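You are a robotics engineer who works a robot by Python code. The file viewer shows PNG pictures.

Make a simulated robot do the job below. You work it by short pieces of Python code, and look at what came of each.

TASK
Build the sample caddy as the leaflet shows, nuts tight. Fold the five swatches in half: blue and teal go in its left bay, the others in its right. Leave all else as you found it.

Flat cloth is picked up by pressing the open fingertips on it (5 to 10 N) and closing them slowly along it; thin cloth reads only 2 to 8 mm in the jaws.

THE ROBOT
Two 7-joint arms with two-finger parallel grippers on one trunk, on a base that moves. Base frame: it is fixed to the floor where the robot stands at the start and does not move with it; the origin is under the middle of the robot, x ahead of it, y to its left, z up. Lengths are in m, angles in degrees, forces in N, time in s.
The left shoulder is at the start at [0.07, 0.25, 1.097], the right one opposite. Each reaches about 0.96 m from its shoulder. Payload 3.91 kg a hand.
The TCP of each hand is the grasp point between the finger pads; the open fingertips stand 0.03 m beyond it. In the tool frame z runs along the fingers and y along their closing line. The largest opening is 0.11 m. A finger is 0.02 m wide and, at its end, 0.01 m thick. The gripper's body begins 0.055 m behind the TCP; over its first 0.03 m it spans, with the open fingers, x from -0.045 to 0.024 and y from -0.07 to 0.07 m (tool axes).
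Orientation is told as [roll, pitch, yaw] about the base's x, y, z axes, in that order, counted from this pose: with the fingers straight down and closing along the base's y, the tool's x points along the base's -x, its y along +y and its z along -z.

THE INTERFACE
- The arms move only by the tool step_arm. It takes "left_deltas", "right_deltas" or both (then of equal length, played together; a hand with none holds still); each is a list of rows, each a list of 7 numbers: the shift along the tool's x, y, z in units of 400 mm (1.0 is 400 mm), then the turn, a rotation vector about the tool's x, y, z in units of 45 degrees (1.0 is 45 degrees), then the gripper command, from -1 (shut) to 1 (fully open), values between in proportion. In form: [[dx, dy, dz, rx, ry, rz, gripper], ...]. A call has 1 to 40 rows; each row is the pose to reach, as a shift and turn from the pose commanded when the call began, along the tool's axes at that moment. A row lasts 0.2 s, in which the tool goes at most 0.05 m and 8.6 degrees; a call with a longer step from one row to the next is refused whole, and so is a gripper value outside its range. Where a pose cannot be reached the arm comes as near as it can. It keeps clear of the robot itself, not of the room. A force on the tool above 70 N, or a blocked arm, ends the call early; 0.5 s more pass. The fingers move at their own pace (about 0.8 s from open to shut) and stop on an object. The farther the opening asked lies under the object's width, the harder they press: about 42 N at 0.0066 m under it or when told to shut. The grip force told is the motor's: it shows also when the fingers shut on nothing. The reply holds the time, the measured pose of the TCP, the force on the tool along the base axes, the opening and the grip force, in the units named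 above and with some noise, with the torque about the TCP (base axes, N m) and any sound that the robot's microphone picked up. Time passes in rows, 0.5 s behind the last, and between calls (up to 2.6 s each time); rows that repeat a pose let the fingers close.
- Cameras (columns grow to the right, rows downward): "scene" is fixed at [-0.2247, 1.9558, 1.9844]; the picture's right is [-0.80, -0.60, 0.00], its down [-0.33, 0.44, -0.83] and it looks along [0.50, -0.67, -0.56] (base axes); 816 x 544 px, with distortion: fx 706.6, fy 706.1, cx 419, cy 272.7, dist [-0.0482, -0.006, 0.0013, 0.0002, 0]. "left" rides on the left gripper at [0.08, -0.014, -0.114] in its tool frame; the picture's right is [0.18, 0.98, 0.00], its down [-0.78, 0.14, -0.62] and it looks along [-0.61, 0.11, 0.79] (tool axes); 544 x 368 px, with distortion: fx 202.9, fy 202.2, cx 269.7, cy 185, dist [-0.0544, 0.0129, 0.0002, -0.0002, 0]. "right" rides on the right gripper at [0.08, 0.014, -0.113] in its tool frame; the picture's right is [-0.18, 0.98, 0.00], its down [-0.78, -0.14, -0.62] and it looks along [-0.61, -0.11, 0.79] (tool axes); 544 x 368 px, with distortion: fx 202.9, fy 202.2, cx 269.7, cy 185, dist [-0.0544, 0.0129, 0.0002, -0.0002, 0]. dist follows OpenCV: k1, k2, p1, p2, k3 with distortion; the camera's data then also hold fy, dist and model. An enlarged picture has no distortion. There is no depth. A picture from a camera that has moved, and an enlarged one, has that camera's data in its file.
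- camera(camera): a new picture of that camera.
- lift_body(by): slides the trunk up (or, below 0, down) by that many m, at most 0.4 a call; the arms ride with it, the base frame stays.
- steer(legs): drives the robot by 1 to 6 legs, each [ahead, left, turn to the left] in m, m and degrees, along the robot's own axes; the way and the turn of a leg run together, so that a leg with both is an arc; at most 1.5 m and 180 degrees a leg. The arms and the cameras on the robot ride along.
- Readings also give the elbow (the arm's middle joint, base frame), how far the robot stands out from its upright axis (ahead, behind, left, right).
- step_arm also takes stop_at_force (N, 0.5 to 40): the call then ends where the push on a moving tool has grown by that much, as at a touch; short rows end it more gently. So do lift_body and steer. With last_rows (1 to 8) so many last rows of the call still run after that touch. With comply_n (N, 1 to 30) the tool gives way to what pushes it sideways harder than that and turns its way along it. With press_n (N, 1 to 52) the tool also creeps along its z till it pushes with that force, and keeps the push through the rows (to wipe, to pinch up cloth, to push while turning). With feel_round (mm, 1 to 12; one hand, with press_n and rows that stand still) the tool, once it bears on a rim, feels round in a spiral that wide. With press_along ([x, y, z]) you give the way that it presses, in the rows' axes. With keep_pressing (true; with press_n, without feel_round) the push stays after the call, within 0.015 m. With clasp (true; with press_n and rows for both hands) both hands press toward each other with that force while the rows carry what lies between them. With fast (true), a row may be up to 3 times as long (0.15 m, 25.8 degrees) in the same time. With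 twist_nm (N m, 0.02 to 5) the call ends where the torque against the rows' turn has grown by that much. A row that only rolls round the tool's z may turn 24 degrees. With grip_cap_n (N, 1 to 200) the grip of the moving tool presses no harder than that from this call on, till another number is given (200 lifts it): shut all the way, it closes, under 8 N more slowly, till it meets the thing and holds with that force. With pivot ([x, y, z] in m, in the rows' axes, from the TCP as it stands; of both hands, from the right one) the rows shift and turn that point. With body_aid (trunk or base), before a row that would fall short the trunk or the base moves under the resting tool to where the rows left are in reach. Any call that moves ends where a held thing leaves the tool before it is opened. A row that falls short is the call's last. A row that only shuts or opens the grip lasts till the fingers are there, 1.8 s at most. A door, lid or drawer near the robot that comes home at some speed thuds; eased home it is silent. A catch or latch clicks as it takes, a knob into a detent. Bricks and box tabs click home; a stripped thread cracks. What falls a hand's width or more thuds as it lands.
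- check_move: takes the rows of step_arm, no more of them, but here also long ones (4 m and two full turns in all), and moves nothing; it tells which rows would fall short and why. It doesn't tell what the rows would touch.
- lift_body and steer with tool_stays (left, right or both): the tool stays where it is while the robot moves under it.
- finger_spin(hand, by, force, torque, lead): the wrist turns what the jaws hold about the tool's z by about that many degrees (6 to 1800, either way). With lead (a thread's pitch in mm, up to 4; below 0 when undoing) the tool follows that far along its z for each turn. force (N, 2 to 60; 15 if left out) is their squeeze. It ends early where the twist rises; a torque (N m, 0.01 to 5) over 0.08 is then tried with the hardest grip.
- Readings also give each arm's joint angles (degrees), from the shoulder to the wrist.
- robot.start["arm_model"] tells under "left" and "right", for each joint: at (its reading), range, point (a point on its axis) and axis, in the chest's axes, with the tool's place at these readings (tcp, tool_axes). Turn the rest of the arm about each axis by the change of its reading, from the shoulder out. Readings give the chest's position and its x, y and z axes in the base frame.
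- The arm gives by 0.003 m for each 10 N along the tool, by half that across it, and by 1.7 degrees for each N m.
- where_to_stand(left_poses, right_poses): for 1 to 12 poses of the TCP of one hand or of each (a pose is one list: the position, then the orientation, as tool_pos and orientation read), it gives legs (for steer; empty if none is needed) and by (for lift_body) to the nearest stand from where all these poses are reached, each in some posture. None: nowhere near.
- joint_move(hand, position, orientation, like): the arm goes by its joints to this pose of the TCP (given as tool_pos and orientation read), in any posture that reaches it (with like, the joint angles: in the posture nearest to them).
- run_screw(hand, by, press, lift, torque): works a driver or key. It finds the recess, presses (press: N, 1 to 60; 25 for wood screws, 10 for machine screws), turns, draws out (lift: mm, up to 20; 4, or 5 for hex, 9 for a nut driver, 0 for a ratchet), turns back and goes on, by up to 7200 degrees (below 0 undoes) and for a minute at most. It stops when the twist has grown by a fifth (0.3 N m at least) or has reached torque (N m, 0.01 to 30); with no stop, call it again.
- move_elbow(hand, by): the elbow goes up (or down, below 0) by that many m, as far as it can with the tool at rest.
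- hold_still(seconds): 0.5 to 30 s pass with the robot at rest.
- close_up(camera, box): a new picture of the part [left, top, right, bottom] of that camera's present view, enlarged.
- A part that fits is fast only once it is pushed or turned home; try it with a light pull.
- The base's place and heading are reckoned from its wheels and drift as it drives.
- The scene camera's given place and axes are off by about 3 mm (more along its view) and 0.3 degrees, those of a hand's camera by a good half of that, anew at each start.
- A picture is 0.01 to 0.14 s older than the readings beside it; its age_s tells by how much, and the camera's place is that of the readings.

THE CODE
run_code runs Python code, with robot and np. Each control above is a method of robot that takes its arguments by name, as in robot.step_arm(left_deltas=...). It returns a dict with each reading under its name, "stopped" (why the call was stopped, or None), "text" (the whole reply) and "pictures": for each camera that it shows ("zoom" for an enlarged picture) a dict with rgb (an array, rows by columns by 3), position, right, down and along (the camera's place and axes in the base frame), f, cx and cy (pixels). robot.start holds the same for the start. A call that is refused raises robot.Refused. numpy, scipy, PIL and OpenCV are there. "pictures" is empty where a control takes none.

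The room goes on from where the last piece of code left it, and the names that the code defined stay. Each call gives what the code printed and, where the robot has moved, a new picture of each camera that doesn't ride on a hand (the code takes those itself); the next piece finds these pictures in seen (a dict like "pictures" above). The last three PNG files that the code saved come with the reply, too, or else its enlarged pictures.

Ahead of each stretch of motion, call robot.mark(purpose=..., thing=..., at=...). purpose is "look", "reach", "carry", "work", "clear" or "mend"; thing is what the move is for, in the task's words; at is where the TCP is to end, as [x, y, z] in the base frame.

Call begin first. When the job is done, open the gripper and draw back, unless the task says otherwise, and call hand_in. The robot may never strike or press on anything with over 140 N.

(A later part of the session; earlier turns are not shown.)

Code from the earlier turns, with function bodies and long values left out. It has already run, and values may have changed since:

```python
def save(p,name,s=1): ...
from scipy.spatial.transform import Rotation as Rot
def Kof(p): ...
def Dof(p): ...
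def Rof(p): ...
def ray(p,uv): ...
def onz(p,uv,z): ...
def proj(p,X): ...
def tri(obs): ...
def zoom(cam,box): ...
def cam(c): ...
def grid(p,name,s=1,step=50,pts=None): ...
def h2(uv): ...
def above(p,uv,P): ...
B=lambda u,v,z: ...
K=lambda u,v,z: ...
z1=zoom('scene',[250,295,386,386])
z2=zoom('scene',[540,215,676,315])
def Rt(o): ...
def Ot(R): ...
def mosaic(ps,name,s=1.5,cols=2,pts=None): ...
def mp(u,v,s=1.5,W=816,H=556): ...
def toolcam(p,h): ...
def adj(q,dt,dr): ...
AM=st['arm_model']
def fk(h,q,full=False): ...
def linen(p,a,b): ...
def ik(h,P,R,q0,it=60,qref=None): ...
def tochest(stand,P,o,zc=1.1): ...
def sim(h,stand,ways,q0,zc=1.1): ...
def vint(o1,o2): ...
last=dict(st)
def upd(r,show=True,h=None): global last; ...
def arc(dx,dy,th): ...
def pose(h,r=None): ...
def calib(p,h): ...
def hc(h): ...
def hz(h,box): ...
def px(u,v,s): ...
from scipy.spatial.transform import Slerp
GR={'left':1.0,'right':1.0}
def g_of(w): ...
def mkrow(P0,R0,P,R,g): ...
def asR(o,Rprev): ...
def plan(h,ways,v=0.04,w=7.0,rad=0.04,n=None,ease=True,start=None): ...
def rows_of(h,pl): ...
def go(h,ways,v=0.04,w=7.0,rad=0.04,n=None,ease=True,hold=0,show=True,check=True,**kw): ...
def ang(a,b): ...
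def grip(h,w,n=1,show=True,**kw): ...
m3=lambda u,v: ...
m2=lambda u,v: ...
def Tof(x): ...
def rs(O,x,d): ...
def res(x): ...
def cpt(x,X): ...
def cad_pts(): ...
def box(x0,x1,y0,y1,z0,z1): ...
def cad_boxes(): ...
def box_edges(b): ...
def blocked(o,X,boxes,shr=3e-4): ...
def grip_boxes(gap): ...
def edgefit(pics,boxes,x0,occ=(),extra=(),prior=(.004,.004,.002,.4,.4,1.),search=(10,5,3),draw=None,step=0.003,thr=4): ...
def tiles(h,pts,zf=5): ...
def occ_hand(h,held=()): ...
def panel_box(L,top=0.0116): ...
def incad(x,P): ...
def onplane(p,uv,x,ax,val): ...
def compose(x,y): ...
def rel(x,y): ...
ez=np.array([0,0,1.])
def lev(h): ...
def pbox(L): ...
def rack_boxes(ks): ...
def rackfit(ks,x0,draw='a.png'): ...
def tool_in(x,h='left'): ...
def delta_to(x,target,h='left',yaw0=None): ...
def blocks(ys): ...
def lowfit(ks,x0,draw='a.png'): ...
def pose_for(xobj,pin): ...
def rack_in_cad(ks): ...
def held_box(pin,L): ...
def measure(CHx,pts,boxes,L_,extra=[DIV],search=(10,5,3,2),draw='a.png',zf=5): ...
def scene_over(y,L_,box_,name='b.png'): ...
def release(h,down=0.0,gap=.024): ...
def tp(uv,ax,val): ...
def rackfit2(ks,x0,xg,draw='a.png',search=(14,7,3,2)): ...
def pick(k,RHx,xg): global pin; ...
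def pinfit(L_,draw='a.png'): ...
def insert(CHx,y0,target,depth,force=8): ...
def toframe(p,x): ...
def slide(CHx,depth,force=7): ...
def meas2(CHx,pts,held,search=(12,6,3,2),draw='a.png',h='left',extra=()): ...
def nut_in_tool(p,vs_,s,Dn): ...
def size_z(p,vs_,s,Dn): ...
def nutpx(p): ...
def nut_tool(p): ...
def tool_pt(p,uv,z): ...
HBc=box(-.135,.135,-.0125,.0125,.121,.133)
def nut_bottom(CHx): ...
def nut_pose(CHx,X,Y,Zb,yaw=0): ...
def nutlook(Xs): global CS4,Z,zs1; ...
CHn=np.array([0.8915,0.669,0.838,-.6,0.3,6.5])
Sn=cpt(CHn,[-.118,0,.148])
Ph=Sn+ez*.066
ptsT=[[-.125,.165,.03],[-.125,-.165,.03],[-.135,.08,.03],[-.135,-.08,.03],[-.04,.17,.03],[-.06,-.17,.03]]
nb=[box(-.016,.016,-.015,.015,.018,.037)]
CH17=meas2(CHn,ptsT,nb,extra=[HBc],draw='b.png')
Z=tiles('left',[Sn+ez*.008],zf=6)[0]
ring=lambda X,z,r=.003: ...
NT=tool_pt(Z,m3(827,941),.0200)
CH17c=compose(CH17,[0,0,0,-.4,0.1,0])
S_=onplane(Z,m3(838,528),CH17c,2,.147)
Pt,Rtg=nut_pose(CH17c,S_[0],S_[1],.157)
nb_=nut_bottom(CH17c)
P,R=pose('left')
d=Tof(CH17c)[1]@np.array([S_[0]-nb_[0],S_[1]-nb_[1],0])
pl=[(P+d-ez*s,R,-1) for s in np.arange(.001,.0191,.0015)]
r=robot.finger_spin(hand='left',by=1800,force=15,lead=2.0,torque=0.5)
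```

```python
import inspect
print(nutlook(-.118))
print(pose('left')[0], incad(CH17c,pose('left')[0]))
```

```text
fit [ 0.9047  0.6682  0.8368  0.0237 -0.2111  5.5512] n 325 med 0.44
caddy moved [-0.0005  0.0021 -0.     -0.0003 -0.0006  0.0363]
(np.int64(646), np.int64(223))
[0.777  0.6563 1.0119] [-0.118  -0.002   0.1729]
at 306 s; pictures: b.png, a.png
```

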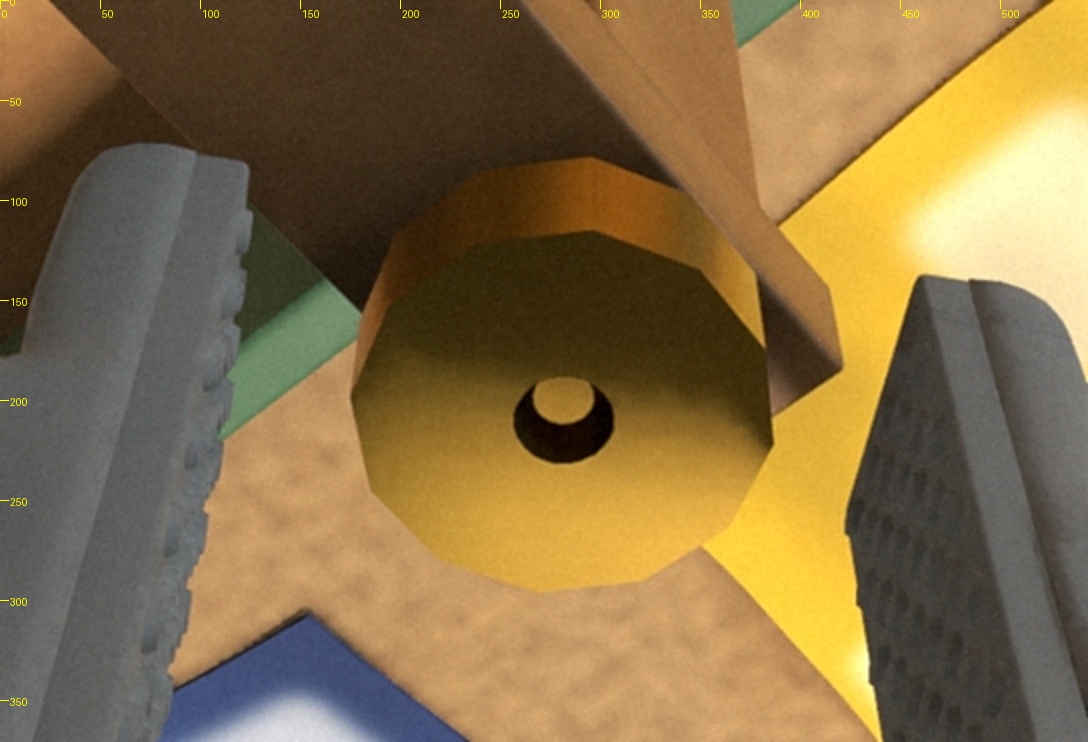

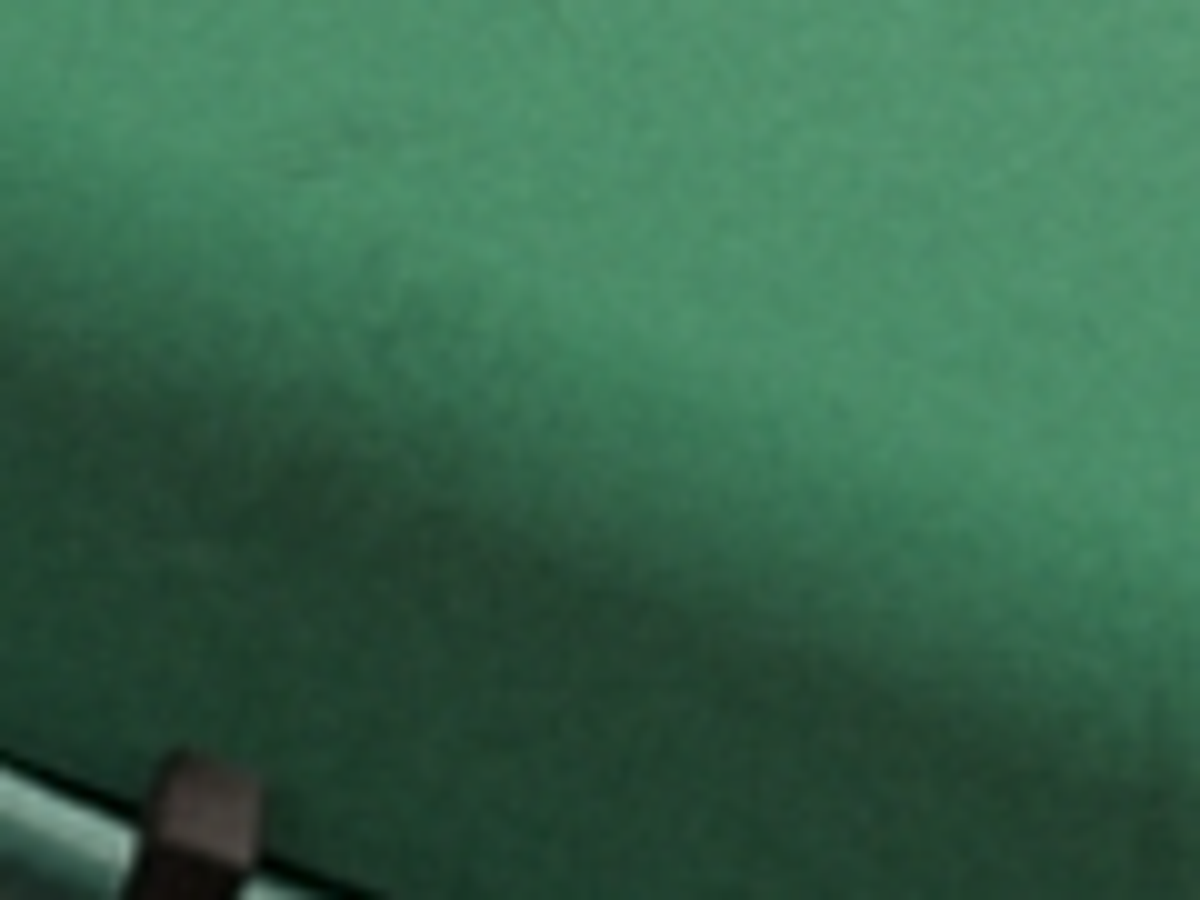

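```python
r=robot.finger_spin(hand='left',by=720,force=15,lead=2.0,torque=0.5)
print(r['text'])
upd(r,False,'left')
GR['left']=g_of(last['left_finger_gap'])
```

```text
time_s: 336.7
left_tool_pos: [0.7766, 0.6574, 1.0104]
left_orientation: [0.6, -1.1, 178.6]
left_contact_force: [0.1, 0.0, -0.3]
left_mean force: [-0.04, -0.33, 0.37]
left_moment: [0.0, 0.02, -0.01]
left_finger_gap: 0.0421
left_grip_force: 0.1
left_joint angles: [-30.7, 116.5, 31.6, 109.2, 112.0, -80.7, -111.3]
left_elbow: [0.6341, 1.0, 1.254]
right_tool_pos: [0.5272, 0.2349, 0.9858]
right_orientation: [-0.1, -0.2, -38.3]
right_contact_force: [0.6, 0.0, 0.2]
right_mean force: [0.56, 0.05, 0.26]
right_moment: [0.01, 0.08, 0.02]
right_finger_gap: 0.11
right_grip_force: 0.0
right_joint angles: [94.3, 25.4, -84.3, 96.9, -85.5, 96.9, -108.6]
right_elbow: [0.2041, 0.053, 1.1311]
trunk travel left (down, up): [-0.536, 0.404]
robot x, y, heading: [0.1156, 0.6425, -38.9]
stands out: [0.63, 0.29, 0.69, 0.47]
chest position: [0.1197, 0.6411, 1.1009]
chest axes: [[0.7793, -0.6266, -0.0037], [0.6266, 0.7793, -0.0013], [0.0037, -0.0014, 1.0]]
fingers rolled: 495.0
strokes: 5
stopped: the twist at the wrist rose to the torque asked for
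at 337 s; pictures: scene
```

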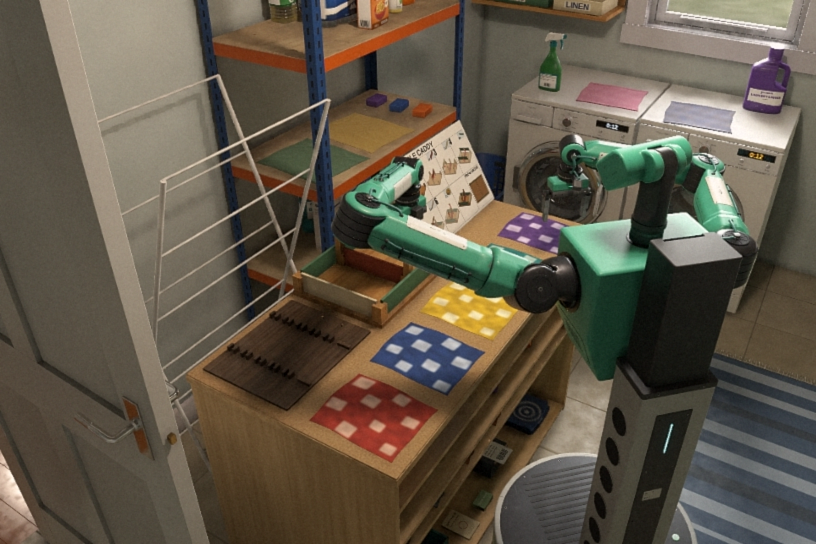

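```python
print(nutlook(-.118))
pl_=hc('left'); grid(pl_,'a.png',2)
pr_=hc('right'); grid(pr_,'c.png',2)
```

```text
fit [ 0.9045  0.6682  0.8368  0.0237 -0.2112  5.5335] n 307 med 0.3
caddy moved [-0.0008  0.0021 -0.     -0.0003 -0.0008  0.0186]
(np.int64(646), np.int64(223))
at 337 s; pictures: b.png, a.png, c.png
```

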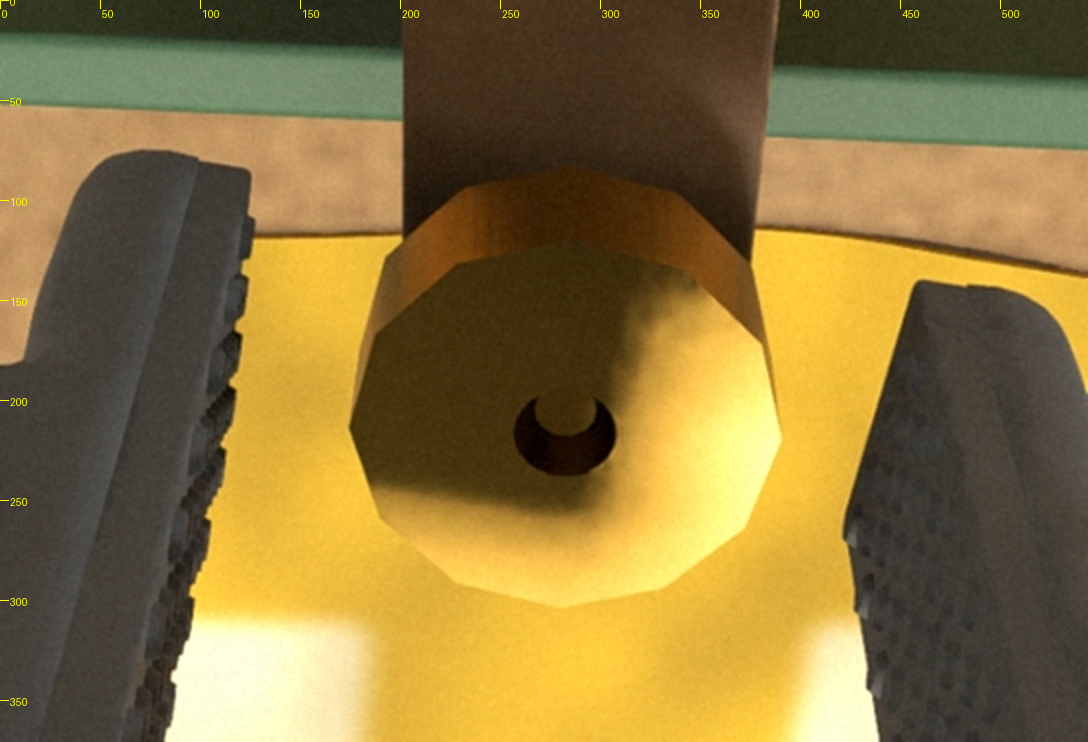

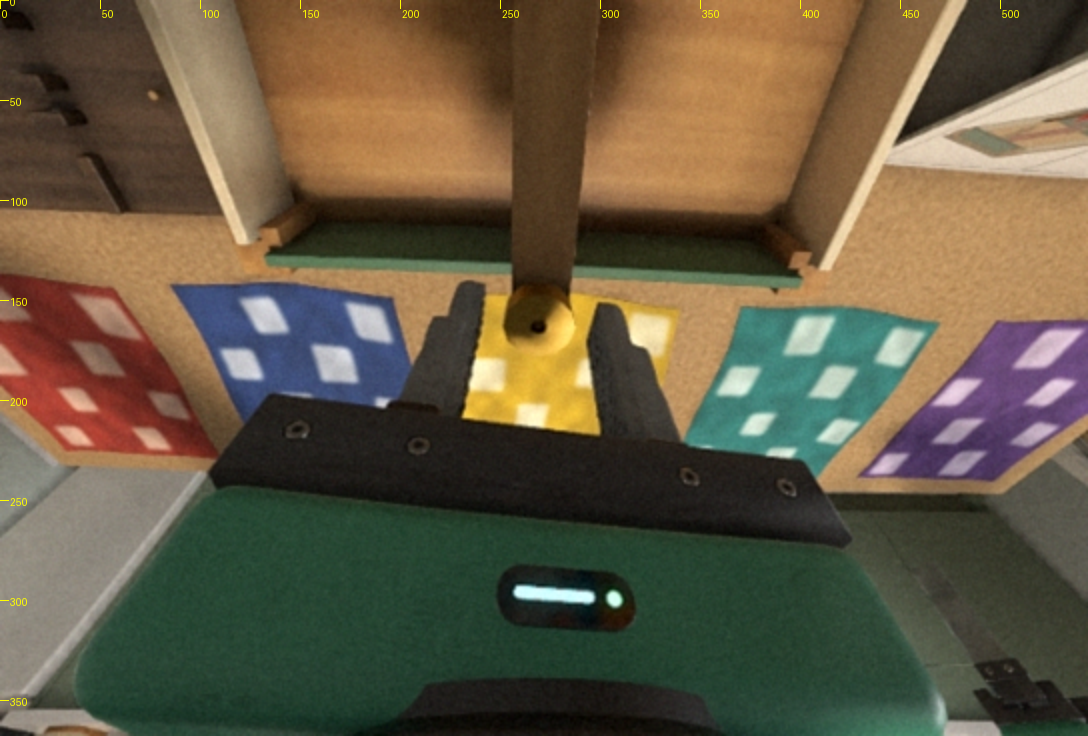

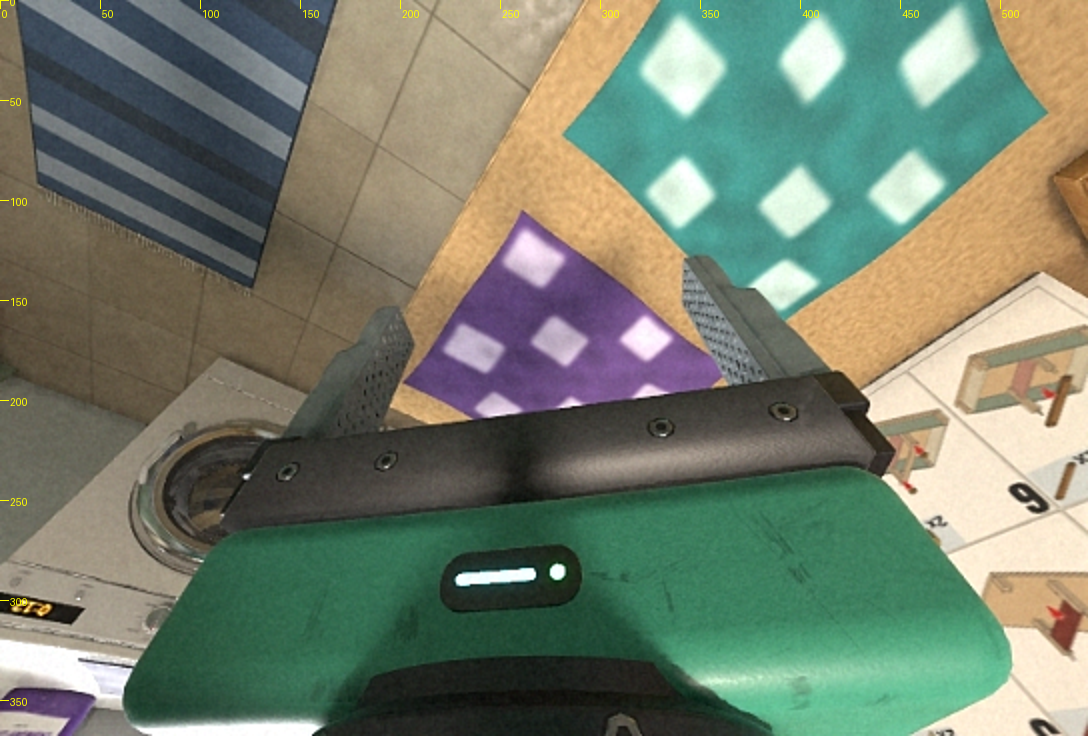

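```python
vs=[(350,427),(378,335),(457,265),(570,240),(685,268),(762,343),(781,438),(745,527),(660,588),(560,607),(457,582),(380,518)]
c=nut_in_tool(Z,vs,2,.028); P,R=pose('left'); print(c, incad(CH17c,P+R@c))
```

```text
[-0.003   0.0012  0.0231] [-0.1218 -0.0016  0.1484]
at 337 s; pictures: none, as the robot has not moved
```

```python
for h in ['left','right']:
    print(h,{k:np.round(v,3).tolist() for k,v in AM[h].items() if k!='note'} if isinstance(AM[h],dict) else AM[h])
z1=zoom('scene',[320,130,524,266]); z2=zoom('scene',[520,110,724,246])
grid(z1,'a.png',1.6); grid(z2,'b.png',1.6)
pr_=hc('right')
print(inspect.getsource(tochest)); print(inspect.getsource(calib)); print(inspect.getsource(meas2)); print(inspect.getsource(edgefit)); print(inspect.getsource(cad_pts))
```

```text
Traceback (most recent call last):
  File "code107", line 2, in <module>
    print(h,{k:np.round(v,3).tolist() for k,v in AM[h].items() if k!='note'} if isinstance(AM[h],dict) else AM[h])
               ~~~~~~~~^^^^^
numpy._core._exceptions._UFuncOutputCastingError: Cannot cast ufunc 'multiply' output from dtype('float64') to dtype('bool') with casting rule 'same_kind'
at 337 s; pictures: none, as the robot has not moved
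```

```python
for h in ['left','right']:
    print(h,AM[h])
z1=zoom('scene',[320,130,524,266]); z2=zoom('scene',[520,110,724,246])
grid(z1,'a.png',1.6); grid(z2,'b.png',1.6)
```

```text
left {'at': [58.48, 129.3, -56.57, 138.69, 108.98, -78.97, 13.53], 'range': [[-66.0, 170.0], [-23.0, 147.0], [-147.0, 147.0], [2.0, 144.0], [-164.0, 164.0], [-115.0, 115.0], [-172.0, 172.0]], 'point': [[0.0459, 0.1731, -0.0012], [0.0459, 0.2487, -0.0011], [-0.0198, 0.3415, 0.0373], [-0.1563, 0.5686, 0.1299], [-0.037, 0.5593, 0.1198], [0.2052, 0.5008, 0.0844], [0.2079, 0.5003, 0.0294]], 'axis': [[0.0, -1.0, -0.0012], [0.5039, -0.001, 0.8638], [0.5471, -0.7734, -0.3201], [-0.0523, 0.3501, -0.9353], [-0.9624, 0.2322, 0.1407], [-0.2349, -0.972, -0.0028], [-0.0505, 0.0093, 0.9987]], 'slides': [False, False, False, False, False, False, False], 'tcp': [0.2148, 0.4991, -0.1054], 'tool_axes': [[-0.9987, 0.0009, -0.0506], [0.0013, 1.0, -0.0092], [0.0505, -0.0093, -0.9987]]}
right {'at': [95.72, 26.32, -83.89, 100.51, -84.73, 97.1, -105.77], 'range': [[-66.0, 170.0], [-23.0, 147.0], [-147.0, 147.0], [2.0, 144.0], [-164.0, 164.0], [-115.0, 115.0], [-172.0, 172.0]], 'point': [[0.0459, -0.1757, -0.0016], [0.0459, -0.2513, -0.0017], [0.1526, -0.3046, 0.0113], [0.4102, -0.4109, 0.0449], [0.4595, -0.3031, 0.0639], [0.5237, -0.0623, 0.0986], [0.5263, -0.0622, 0.0437]], 'axis': [[0.0, -1.0, -0.0012], [0.1216, 0.0012, -0.9926], [0.8897, -0.4435, 0.1085], [-0.1678, -0.0967, 0.9811], [0.2553, 0.957, 0.1379], [-0.9636, 0.2635, -0.0451], [0.0474, 0.0022, -0.9989]], 'slides': [False, False, False, False, False, False, False], 'tcp': [0.5327, -0.0619, -0.0912], 'tool_axes': [[-0.9988, -0.0085, -0.0474], [-0.0086, 1.0, 0.0018], [0.0474, 0.0022, -0.9989]]}
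at 337 s; pictures: a.png, b.png
```

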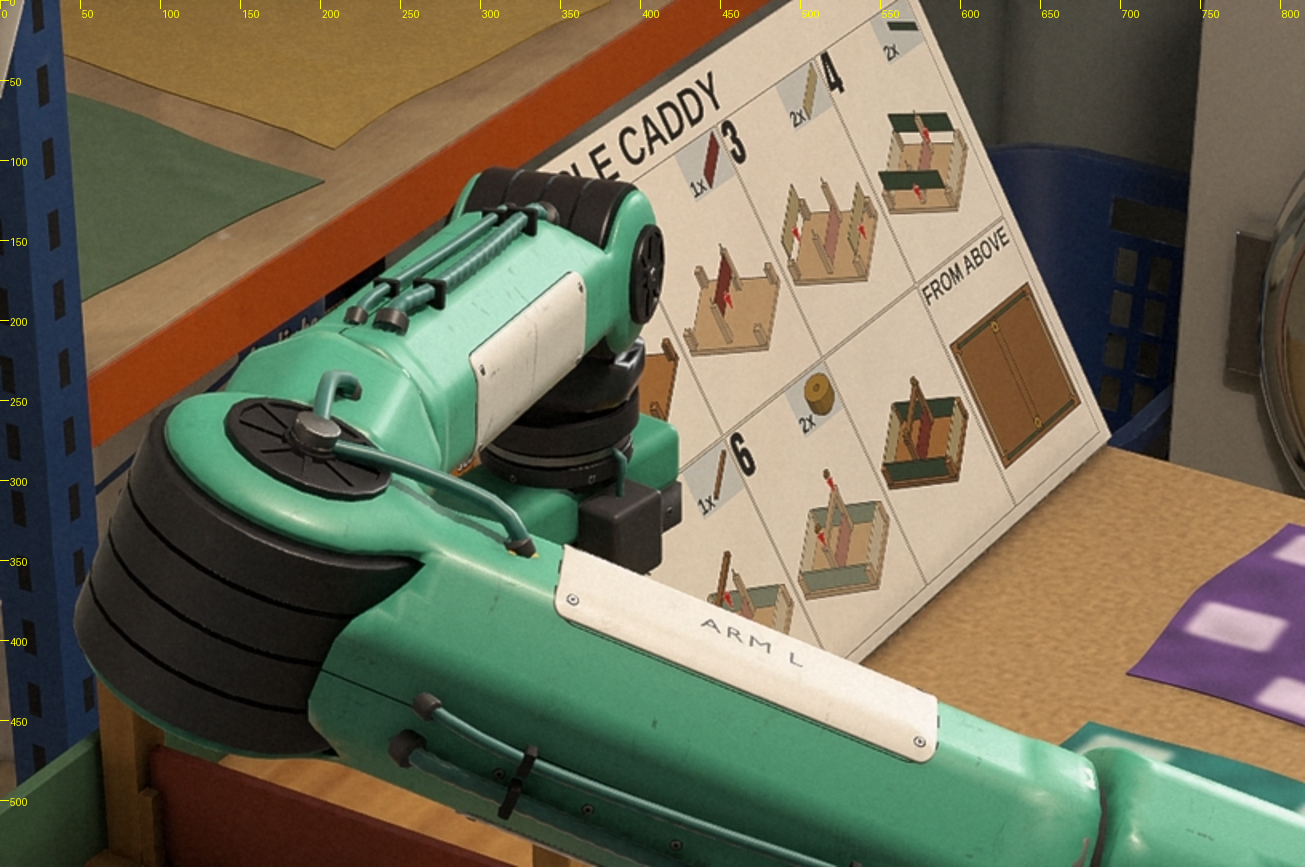

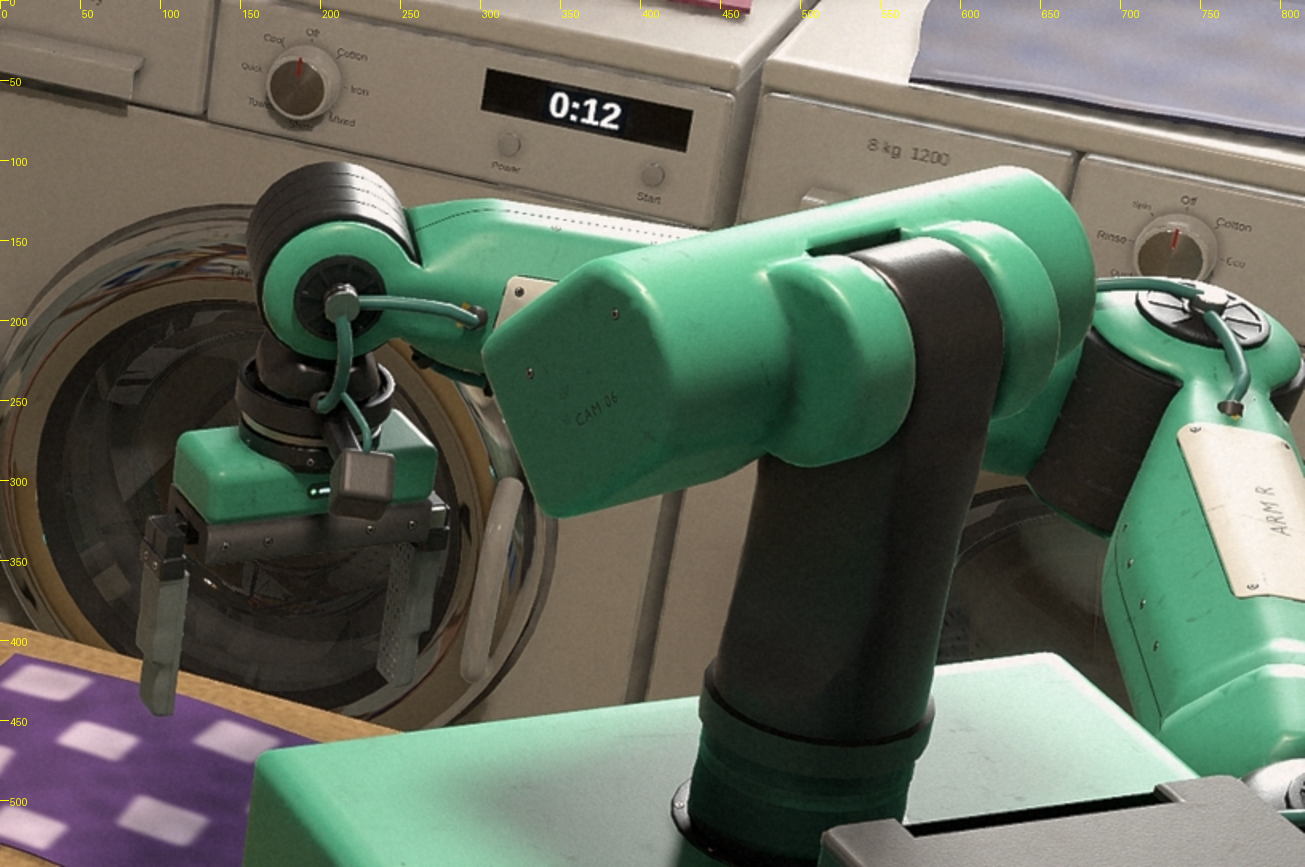

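```python
CY=6.5
def cadw(X): return cpt([*CH17c[:3],0,0,CY],X)
def Rtool(far,pitch=0.,lean=0.,yaw=None):
    """pitch>0: fingers point forward (+X); lean>0: wrist toward +Y"""
    y=CY if yaw is None else yaw
    return Rot.from_euler('z',y,degrees=True).as_matrix()@Rot.from_euler('x',-lean,degrees=True).as_matrix()@Rot.from_euler('y',-pitch,degrees=True).as_matrix()@Rt([0,0,180 if far else 0])
print(Rtool(0,20,0)[:,2],Rtool(0,0,20)[:,2],CH17c)
def chk2(pl,pr):
    c=robot.check_move(left_deltas=[mkrow(*pose('left'),P,R,g) for P,R,g in pl],right_deltas=[mkrow(*pose('right'),P,R,g) for P,R,g in pr]); return c['text']
for sep in (.2,.17,.15,.13,.11,.09):
    g=g_of(.045)
    L=[(cadw([-.311+sep/2,-.024,.17]),Rtool(1),g),(cadw([-.311+sep/2,-.024,.02]),Rtool(1),g)]
    Rr=[(cadw([-.311-sep/2,-.2,.15]),Rtool(0),g),(cadw([-.311-sep/2,-.024,.02]),Rtool(0),g)]
    print(sep,chk2(L,Rr))
```

```text
[ 0.3398  0.0387 -0.9397] [ 0.0387 -0.3398 -0.9397] [ 0.8933  0.6703  0.8384 -0.5226  0.2627  6.6323]
0.2 every row is in reach
0.17 every row is in reach
0.15 every row is in reach
0.13 every row is in reach
0.11 every row is in reach
0.09 every row is in reach
at 337 s; pictures: scene
```

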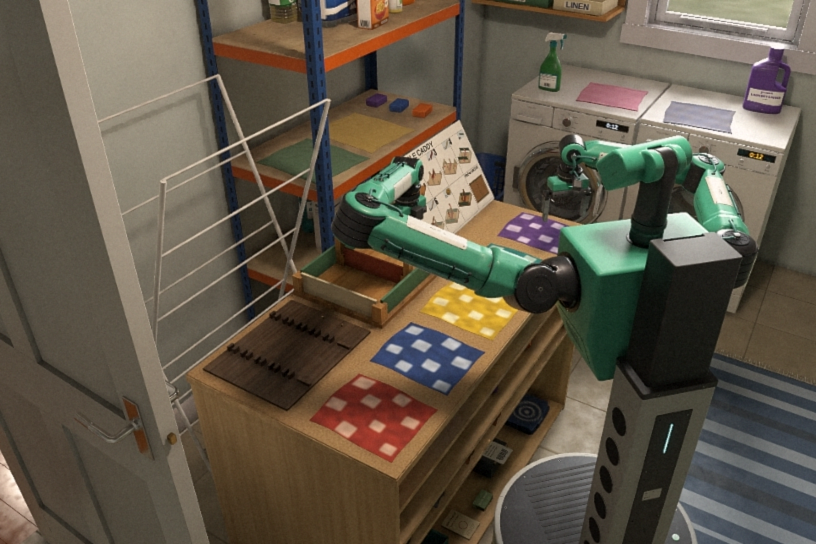

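```python
for sep in (.08,.07,.06,.04,.0):
    L=[(cadw([-.311+sep/2,-.024,.17]),Rtool(1),g),(cadw([-.311+sep/2,-.024,.02]),Rtool(1),g)]
    Rr=[(cadw([-.311-sep/2,-.2,.15]),Rtool(0),g),(cadw([-.311-sep/2,-.024,.02]),Rtool(0),g)]
    print(sep,chk2(L,Rr))
# model offset
for h in ['left','right']:
    p,Rm,pts,ax=fk(h,last[h+'_joint angles'],True)
    C=np.array(last['chest axes']).T; c0=np.array(last['chest position'])
    print(h,C.T@(pose(h)[0]-c0),p,C.T@(np.array(last[h+'_elbow'])-c0),pts[3])
    print(np.linalg.norm(pts[3]-pts[1]),np.linalg.norm(pts[5]-pts[3]),np.linalg.norm(p-pts[5]))
print(last['chest axes'])
```

```text
0.08 right hand would fall short: row 2 (row 2: the arm would meet the other arm; short by 0.022 m and 0.0 degrees; another posture of the arm reaches the last pose; with body_aid the robot looks for a place from which the rows are in reach)
0.07 right hand would fall short: row 2 (row 2: the arm would meet the other arm; short by 0.051 m and 0.0 degrees; another posture of the arm reaches the last pose; with body_aid the robot looks for a place from which the rows are in reach)
0.06 left hand would fall short: row 2 (row 2: the arm would meet the other arm; short by 0.011 m and 0.0 degrees; another posture of the arm reaches the last pose; with body_aid the robot looks for a place from which the rows are in reach)
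right hand would fall short: row 2 (row 2: the arm would meet the other arm; short by 0.066 m and 0.0 degrees; another posture of the arm reaches the last pose; with body_aid the robot looks for a place from which the rows are in reach)
0.04 left hand would fall short: row 2 (row 2: the arm would meet the other arm; short by 0.035 m and 0.0 degrees; another posture of the arm reaches the last pose; with body_aid the robot looks for a place from which the rows are in reach)
right hand would fall short: row 2 (row 2: the arm would meet the other arm; short by 0.086 m and 0.0 degrees; another posture of the arm reaches the last pose; with body_aid the robot looks for a place from which the rows are in reach)
0.0 left hand would fall short: row 2 (row 2: the arm would meet the other arm; short by 0.04 m and 0.0 degrees; another posture of the arm reaches the last pose; with body_aid the robot looks for a place from which the rows are in reach)
right hand would fall short: row 2 (row 2: the arm would meet the other arm; short by 0.098 m and 0.0 degrees; another posture of the arm reaches the last pose; with body_aid the robot looks for a place from which the rows are in reach)
left [ 0.502   0.4244 -0.0881] [ 0.4797  0.423  -0.0792] [0.1754 0.6018 0.1545] [0.153  0.6018 0.1546]
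0.40047870433367977 0.3706068109282834 0.19005025693475602
right [ 0.5725 -0.0611 -0.113 ] [ 0.5504 -0.0619 -0.1039] [ 0.4342 -0.4055  0.0313] [ 0.4138 -0.405   0.036 ]
0.4004475126950563 0.37052381276686375 0.19001368372903707
[[0.7793, -0.6266, -0.0037], [0.6266, 0.7793, -0.0013], [0.0037, -0.0014, 1.0]]
at 337 s; pictures: scene
```

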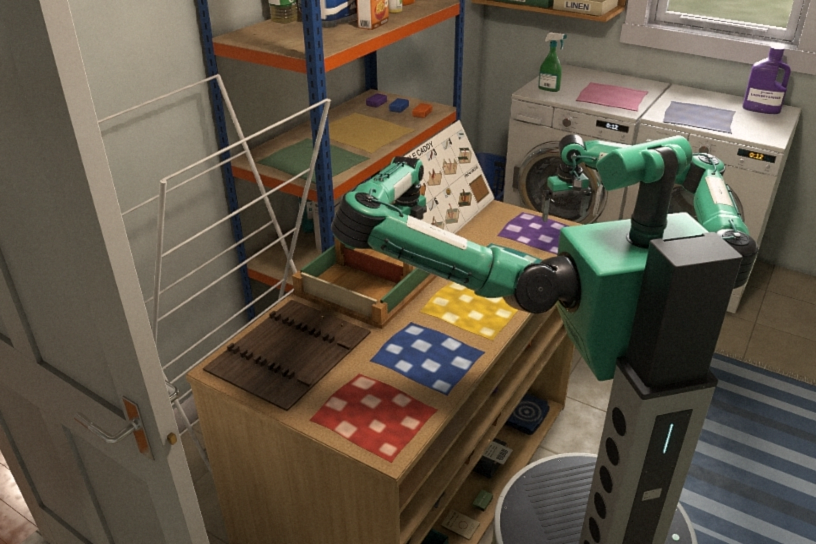

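```python
def standw(Xb,Yb,th): p=cadw([Xb,Yb,0]); return (p[0],p[1],th+CY)
def toch(stand,P,R,zc=1.101):
    Rz=Rot.from_euler('z',stand[2],degrees=True).as_matrix()
    return Rz.T@(np.array(P)-np.array([stand[0],stand[1],zc]))-np.array([.026,0,-.009]),Rz.T@R
def tcp(tip,R): return cadw(tip)-R[:,2]*.03
def wd(h,stand,P,R):
    p,Rc=toch(stand,P,R); w=p-Rc[:,2]*.19; return np.linalg.norm(w-np.array(AM[h]['point'][1]))
print(incad([*CH17c[:3],0,0,CY],[.1156,.6425,0]))
for pf,pn in ((0,0),(0,10),(5,15),(10,20),(15,25)):
  best=None
  for th in range(-35,1,1):
    for Yb in np.arange(-.4,.3,.01):
        s=standw(-.775,Yb,th); m=0;dd=[]
        for Y,Zt in((-.05,.15),(-.13,.008)):
            Rf=Rtool(1,pf);Rn=Rtool(0,pn,-15)
            dd+=[wd('left',s,tcp([.07,Y,Zt],Rf),Rf),wd('right',s,tcp([-.07,Y,Zt],Rn),Rn)]
        if best is None or max(dd)<best[0]: best=(max(dd),th,Yb,np.round(dd,3))
  print(pf,pn,best)
```

```text
[-0.7759  0.0604 -0.8384]
0 0 (np.float64(0.7544716308665818), -16, np.float64(-0.08999999999999975), array([0.739, 0.754, 0.754, 0.725]))
0 10 (np.float64(0.7362336909060605), -20, np.float64(-0.08999999999999975), array([0.722, 0.735, 0.736, 0.706]))
5 15 (np.float64(0.7182602772687657), -20, np.float64(-0.08999999999999975), array([0.704, 0.718, 0.718, 0.688]))
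10 20 (np.float64(0.7005521353304338), -20, np.float64(-0.08999999999999975), array([0.685, 0.701, 0.701, 0.671]))
15 25 (np.float64(0.6838923860312544), -20, np.float64(-0.08999999999999975), array([0.667, 0.684, 0.683, 0.655]))
at 337 s; pictures: none, as the robot has not moved
```

```python
za=hz('right',[272,0,544,184]); grid(za,'a.png',2.5)
zb=hz('right',[270,20,380,94]); grid(zb,'b.png',2.5)
zc_=zoom('scene',[300,270,540,470]); grid(zc_,'c.png',1.8)
```

```text
at 337 s; pictures: a.png, b.png, c.png
```

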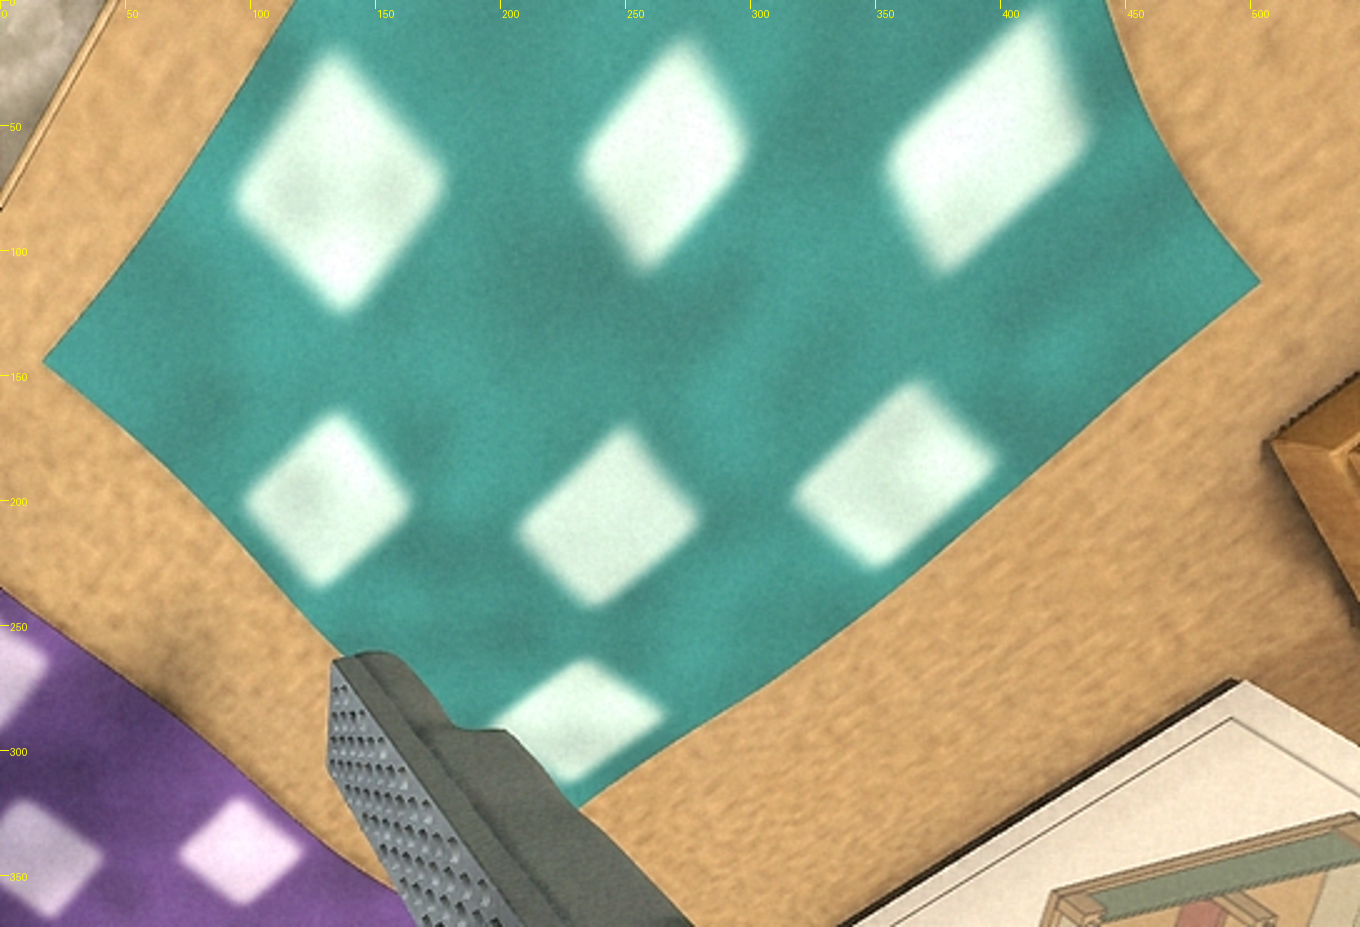

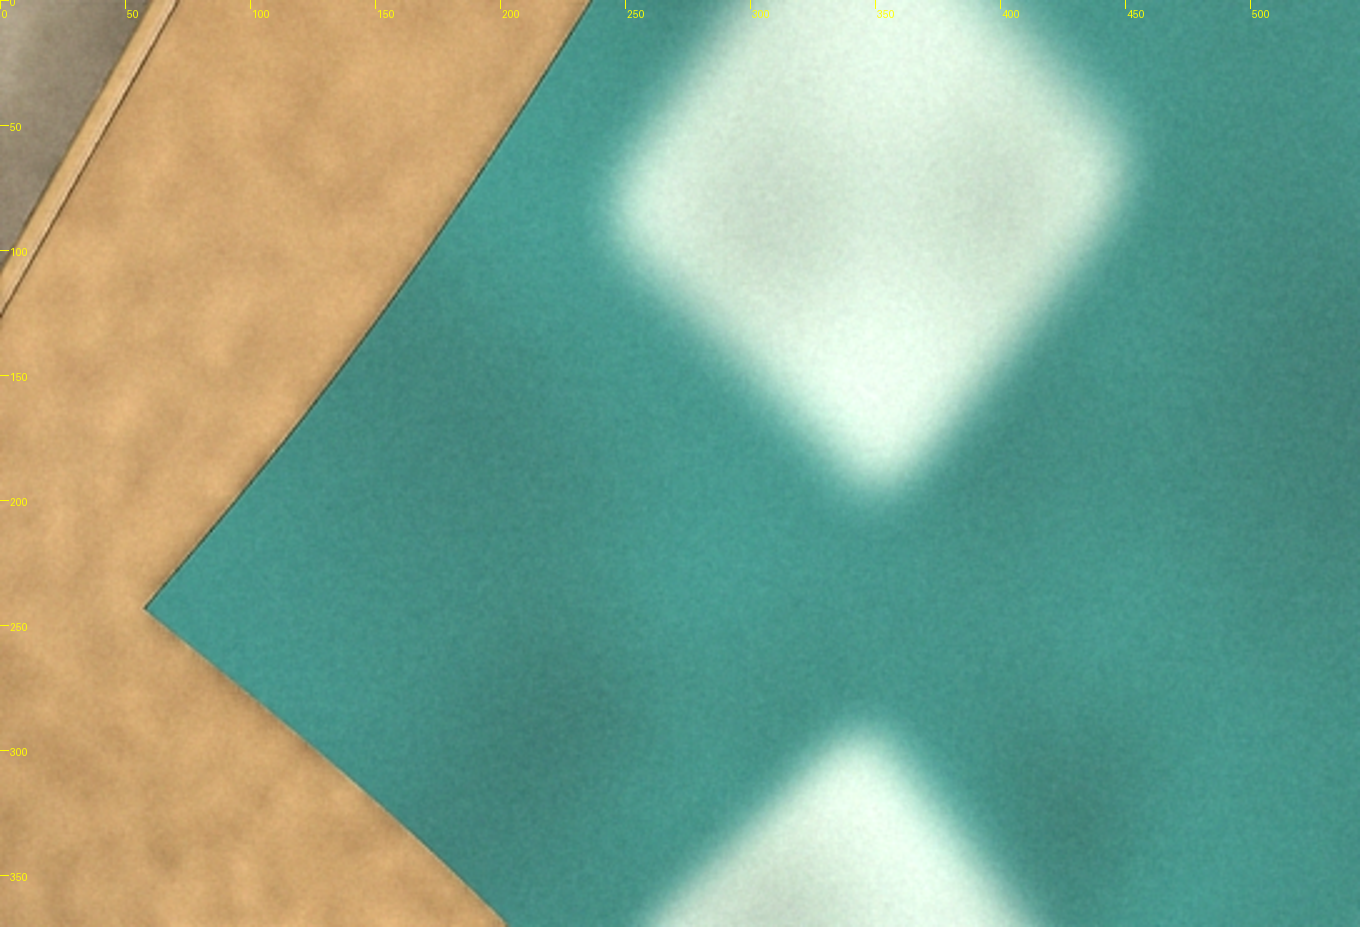

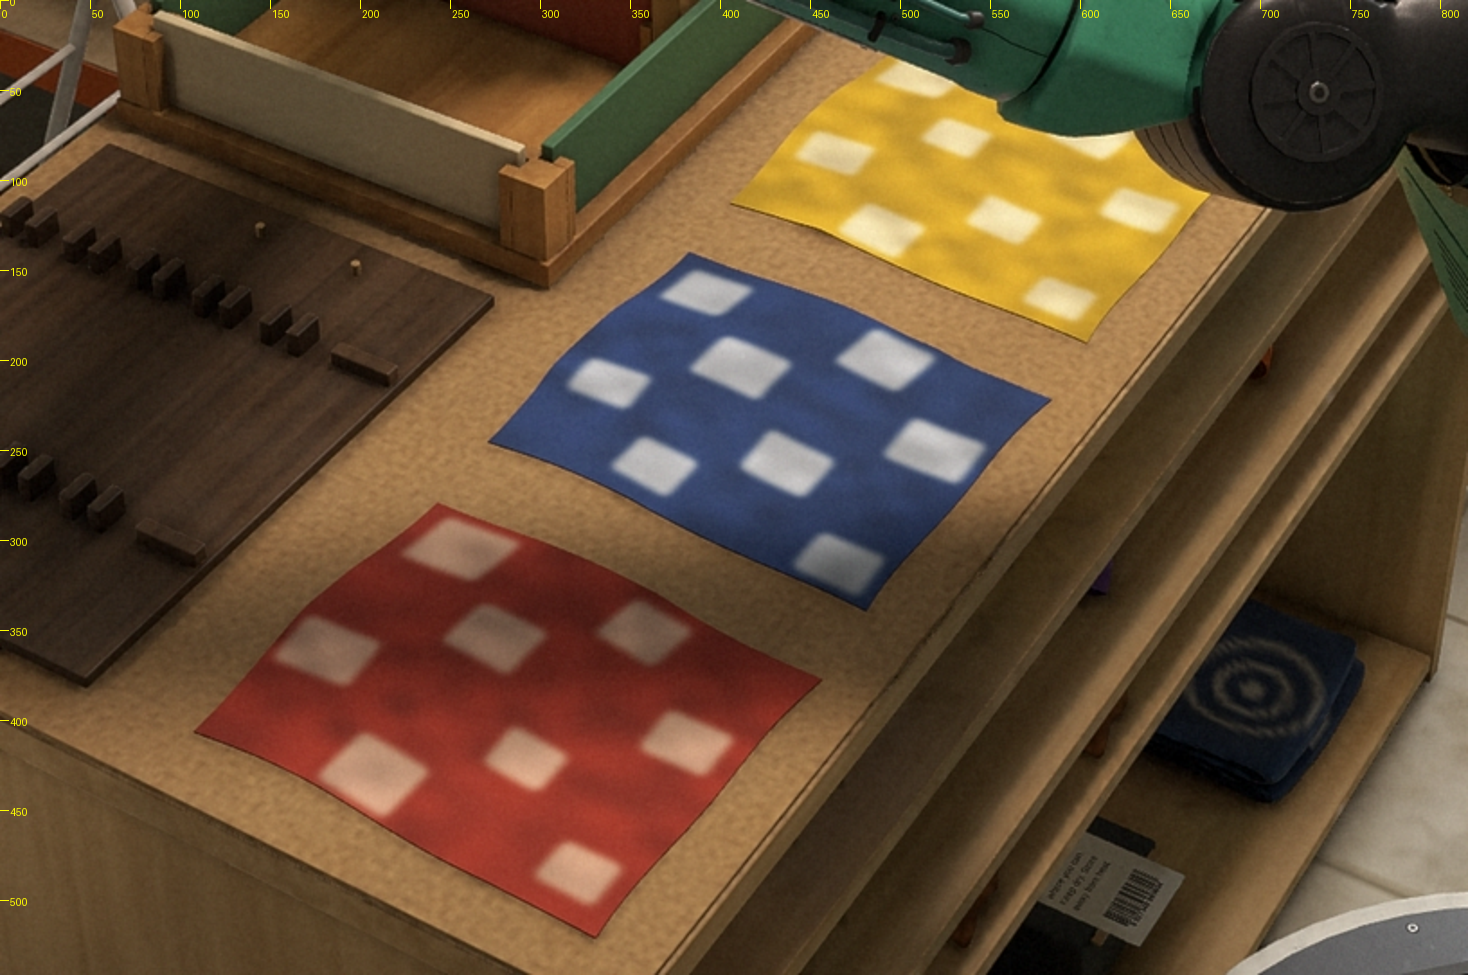

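```python
def segd(a,b,c,d):
    t=np.linspace(0,1,40)[:,None]; A=a+(b-a)*t; B=c+(d-c)*t; return np.linalg.norm(A[:,None]-B[None],axis=2).min()
def sim2(stand,ways,qL,qR,show=True):
    q={'left':np.array(qL,float),'right':np.array(qR,float)}
    for nm,*tg in ways:
        o={}
        for h,(P,R) in zip(('left','right'),tg):
            P0,R0=fk(h,q[h]); Pc,Rc=toch(stand,P,R); sl=Slerp([0,1],Rot.from_matrix([R0,Rc]))
            for t in np.linspace(0,1,9)[1:]: q[h],e,pts=ik(h,P0+(Pc-P0)*t,sl(t).as_matrix(),q[h],30)
            o[h]=(pts,Pc,e)
        L,Rr=o['left'],o['right']
        d=min(segd(a,b,c,d_) for a,b in((L[0][3],L[0][5]),(L[0][5],L[1])) for c,d_ in((Rr[0][3],Rr[0][5]),(Rr[0][5],Rr[1])))
        if show: print('%-7s'%nm,q['left'].round(0),q['right'].round(0),'err %.3f %.3f'%(L[2],Rr[2]),'elbz %.2f %.2f'%(L[0][3][2]+1.1,Rr[0][3][2]+1.1),'d %.3f'%d)
    return q
def pair(Xc,Y,Zt,pf=0,pn=0,lf=0,ln=0,s=.07):
    Rf=Rtool(1,pf,lf);Rn=Rtool(0,pn,ln); return [(tcp([Xc+s,Y,Zt],Rf),Rf),(tcp([Xc-s,Y,Zt],Rn),Rn)]
SR=standw(-.775,-.09,-20); print(SR)
W=[('hover',*pair(-.311,-.024,.12,0,8)),('pinch',*pair(-.311,-.024,-.016,0,8)),('lift',*pair(-.27,-.04,.16,3,12)),('over',*pair(0,-.05,.16,8,18,0,-10)),('touch',*pair(0,-.06,.07,8,18,0,-15)),('end',*pair(0,-.13,.008,8,18,0,-15))]
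q=sim2(SR,W,[115,45,-110,110,100,-85,-115],last['right_joint angles'])
```

```text
(np.float64(0.1335170421489803), np.float64(0.49314036641791303), -13.5)
hover   [ 112.   56. -103.  121.  104.  -89.  -96.] [106. -10. -89. 103. -82.  85. -86.] err 0.000 0.000 elbz 1.19 1.22 d 0.144
pinch   [  94.   56. -105.  122.   87.  -80.  -94.] [  98.  -13. -103.  104.  -93.   74.  -82.] err 0.000 0.000 elbz 1.12 1.15 d 0.144
lift    [108.  52. -94. 113. 102. -95. -99.] [112.  -8. -90. 100. -80.  83. -92.] err 0.000 0.000 elbz 1.18 1.25 d 0.145
over    [ 102.   33.  -96.   57.   93.  -91. -136.] [ 102.  -18.  -92.   50.  -83.   74. -130.] err 0.000 0.000 elbz 1.18 1.18 d 0.136
touch   [  94.   34.  -95.   60.   89.  -85. -133.] [  93.  -13.  -94.   57.  -89.   66. -127.] err 0.000 0.000 elbz 1.13 1.13 d 0.144
end     [  88.   25.  -93.   53.   85.  -82. -131.] [  87.   -4.  -95.   63.  -93.   62. -129.] err 0.000 0.000 elbz 1.09 1.09 d 0.144
at 337 s; pictures: none, as the robot has not moved
```

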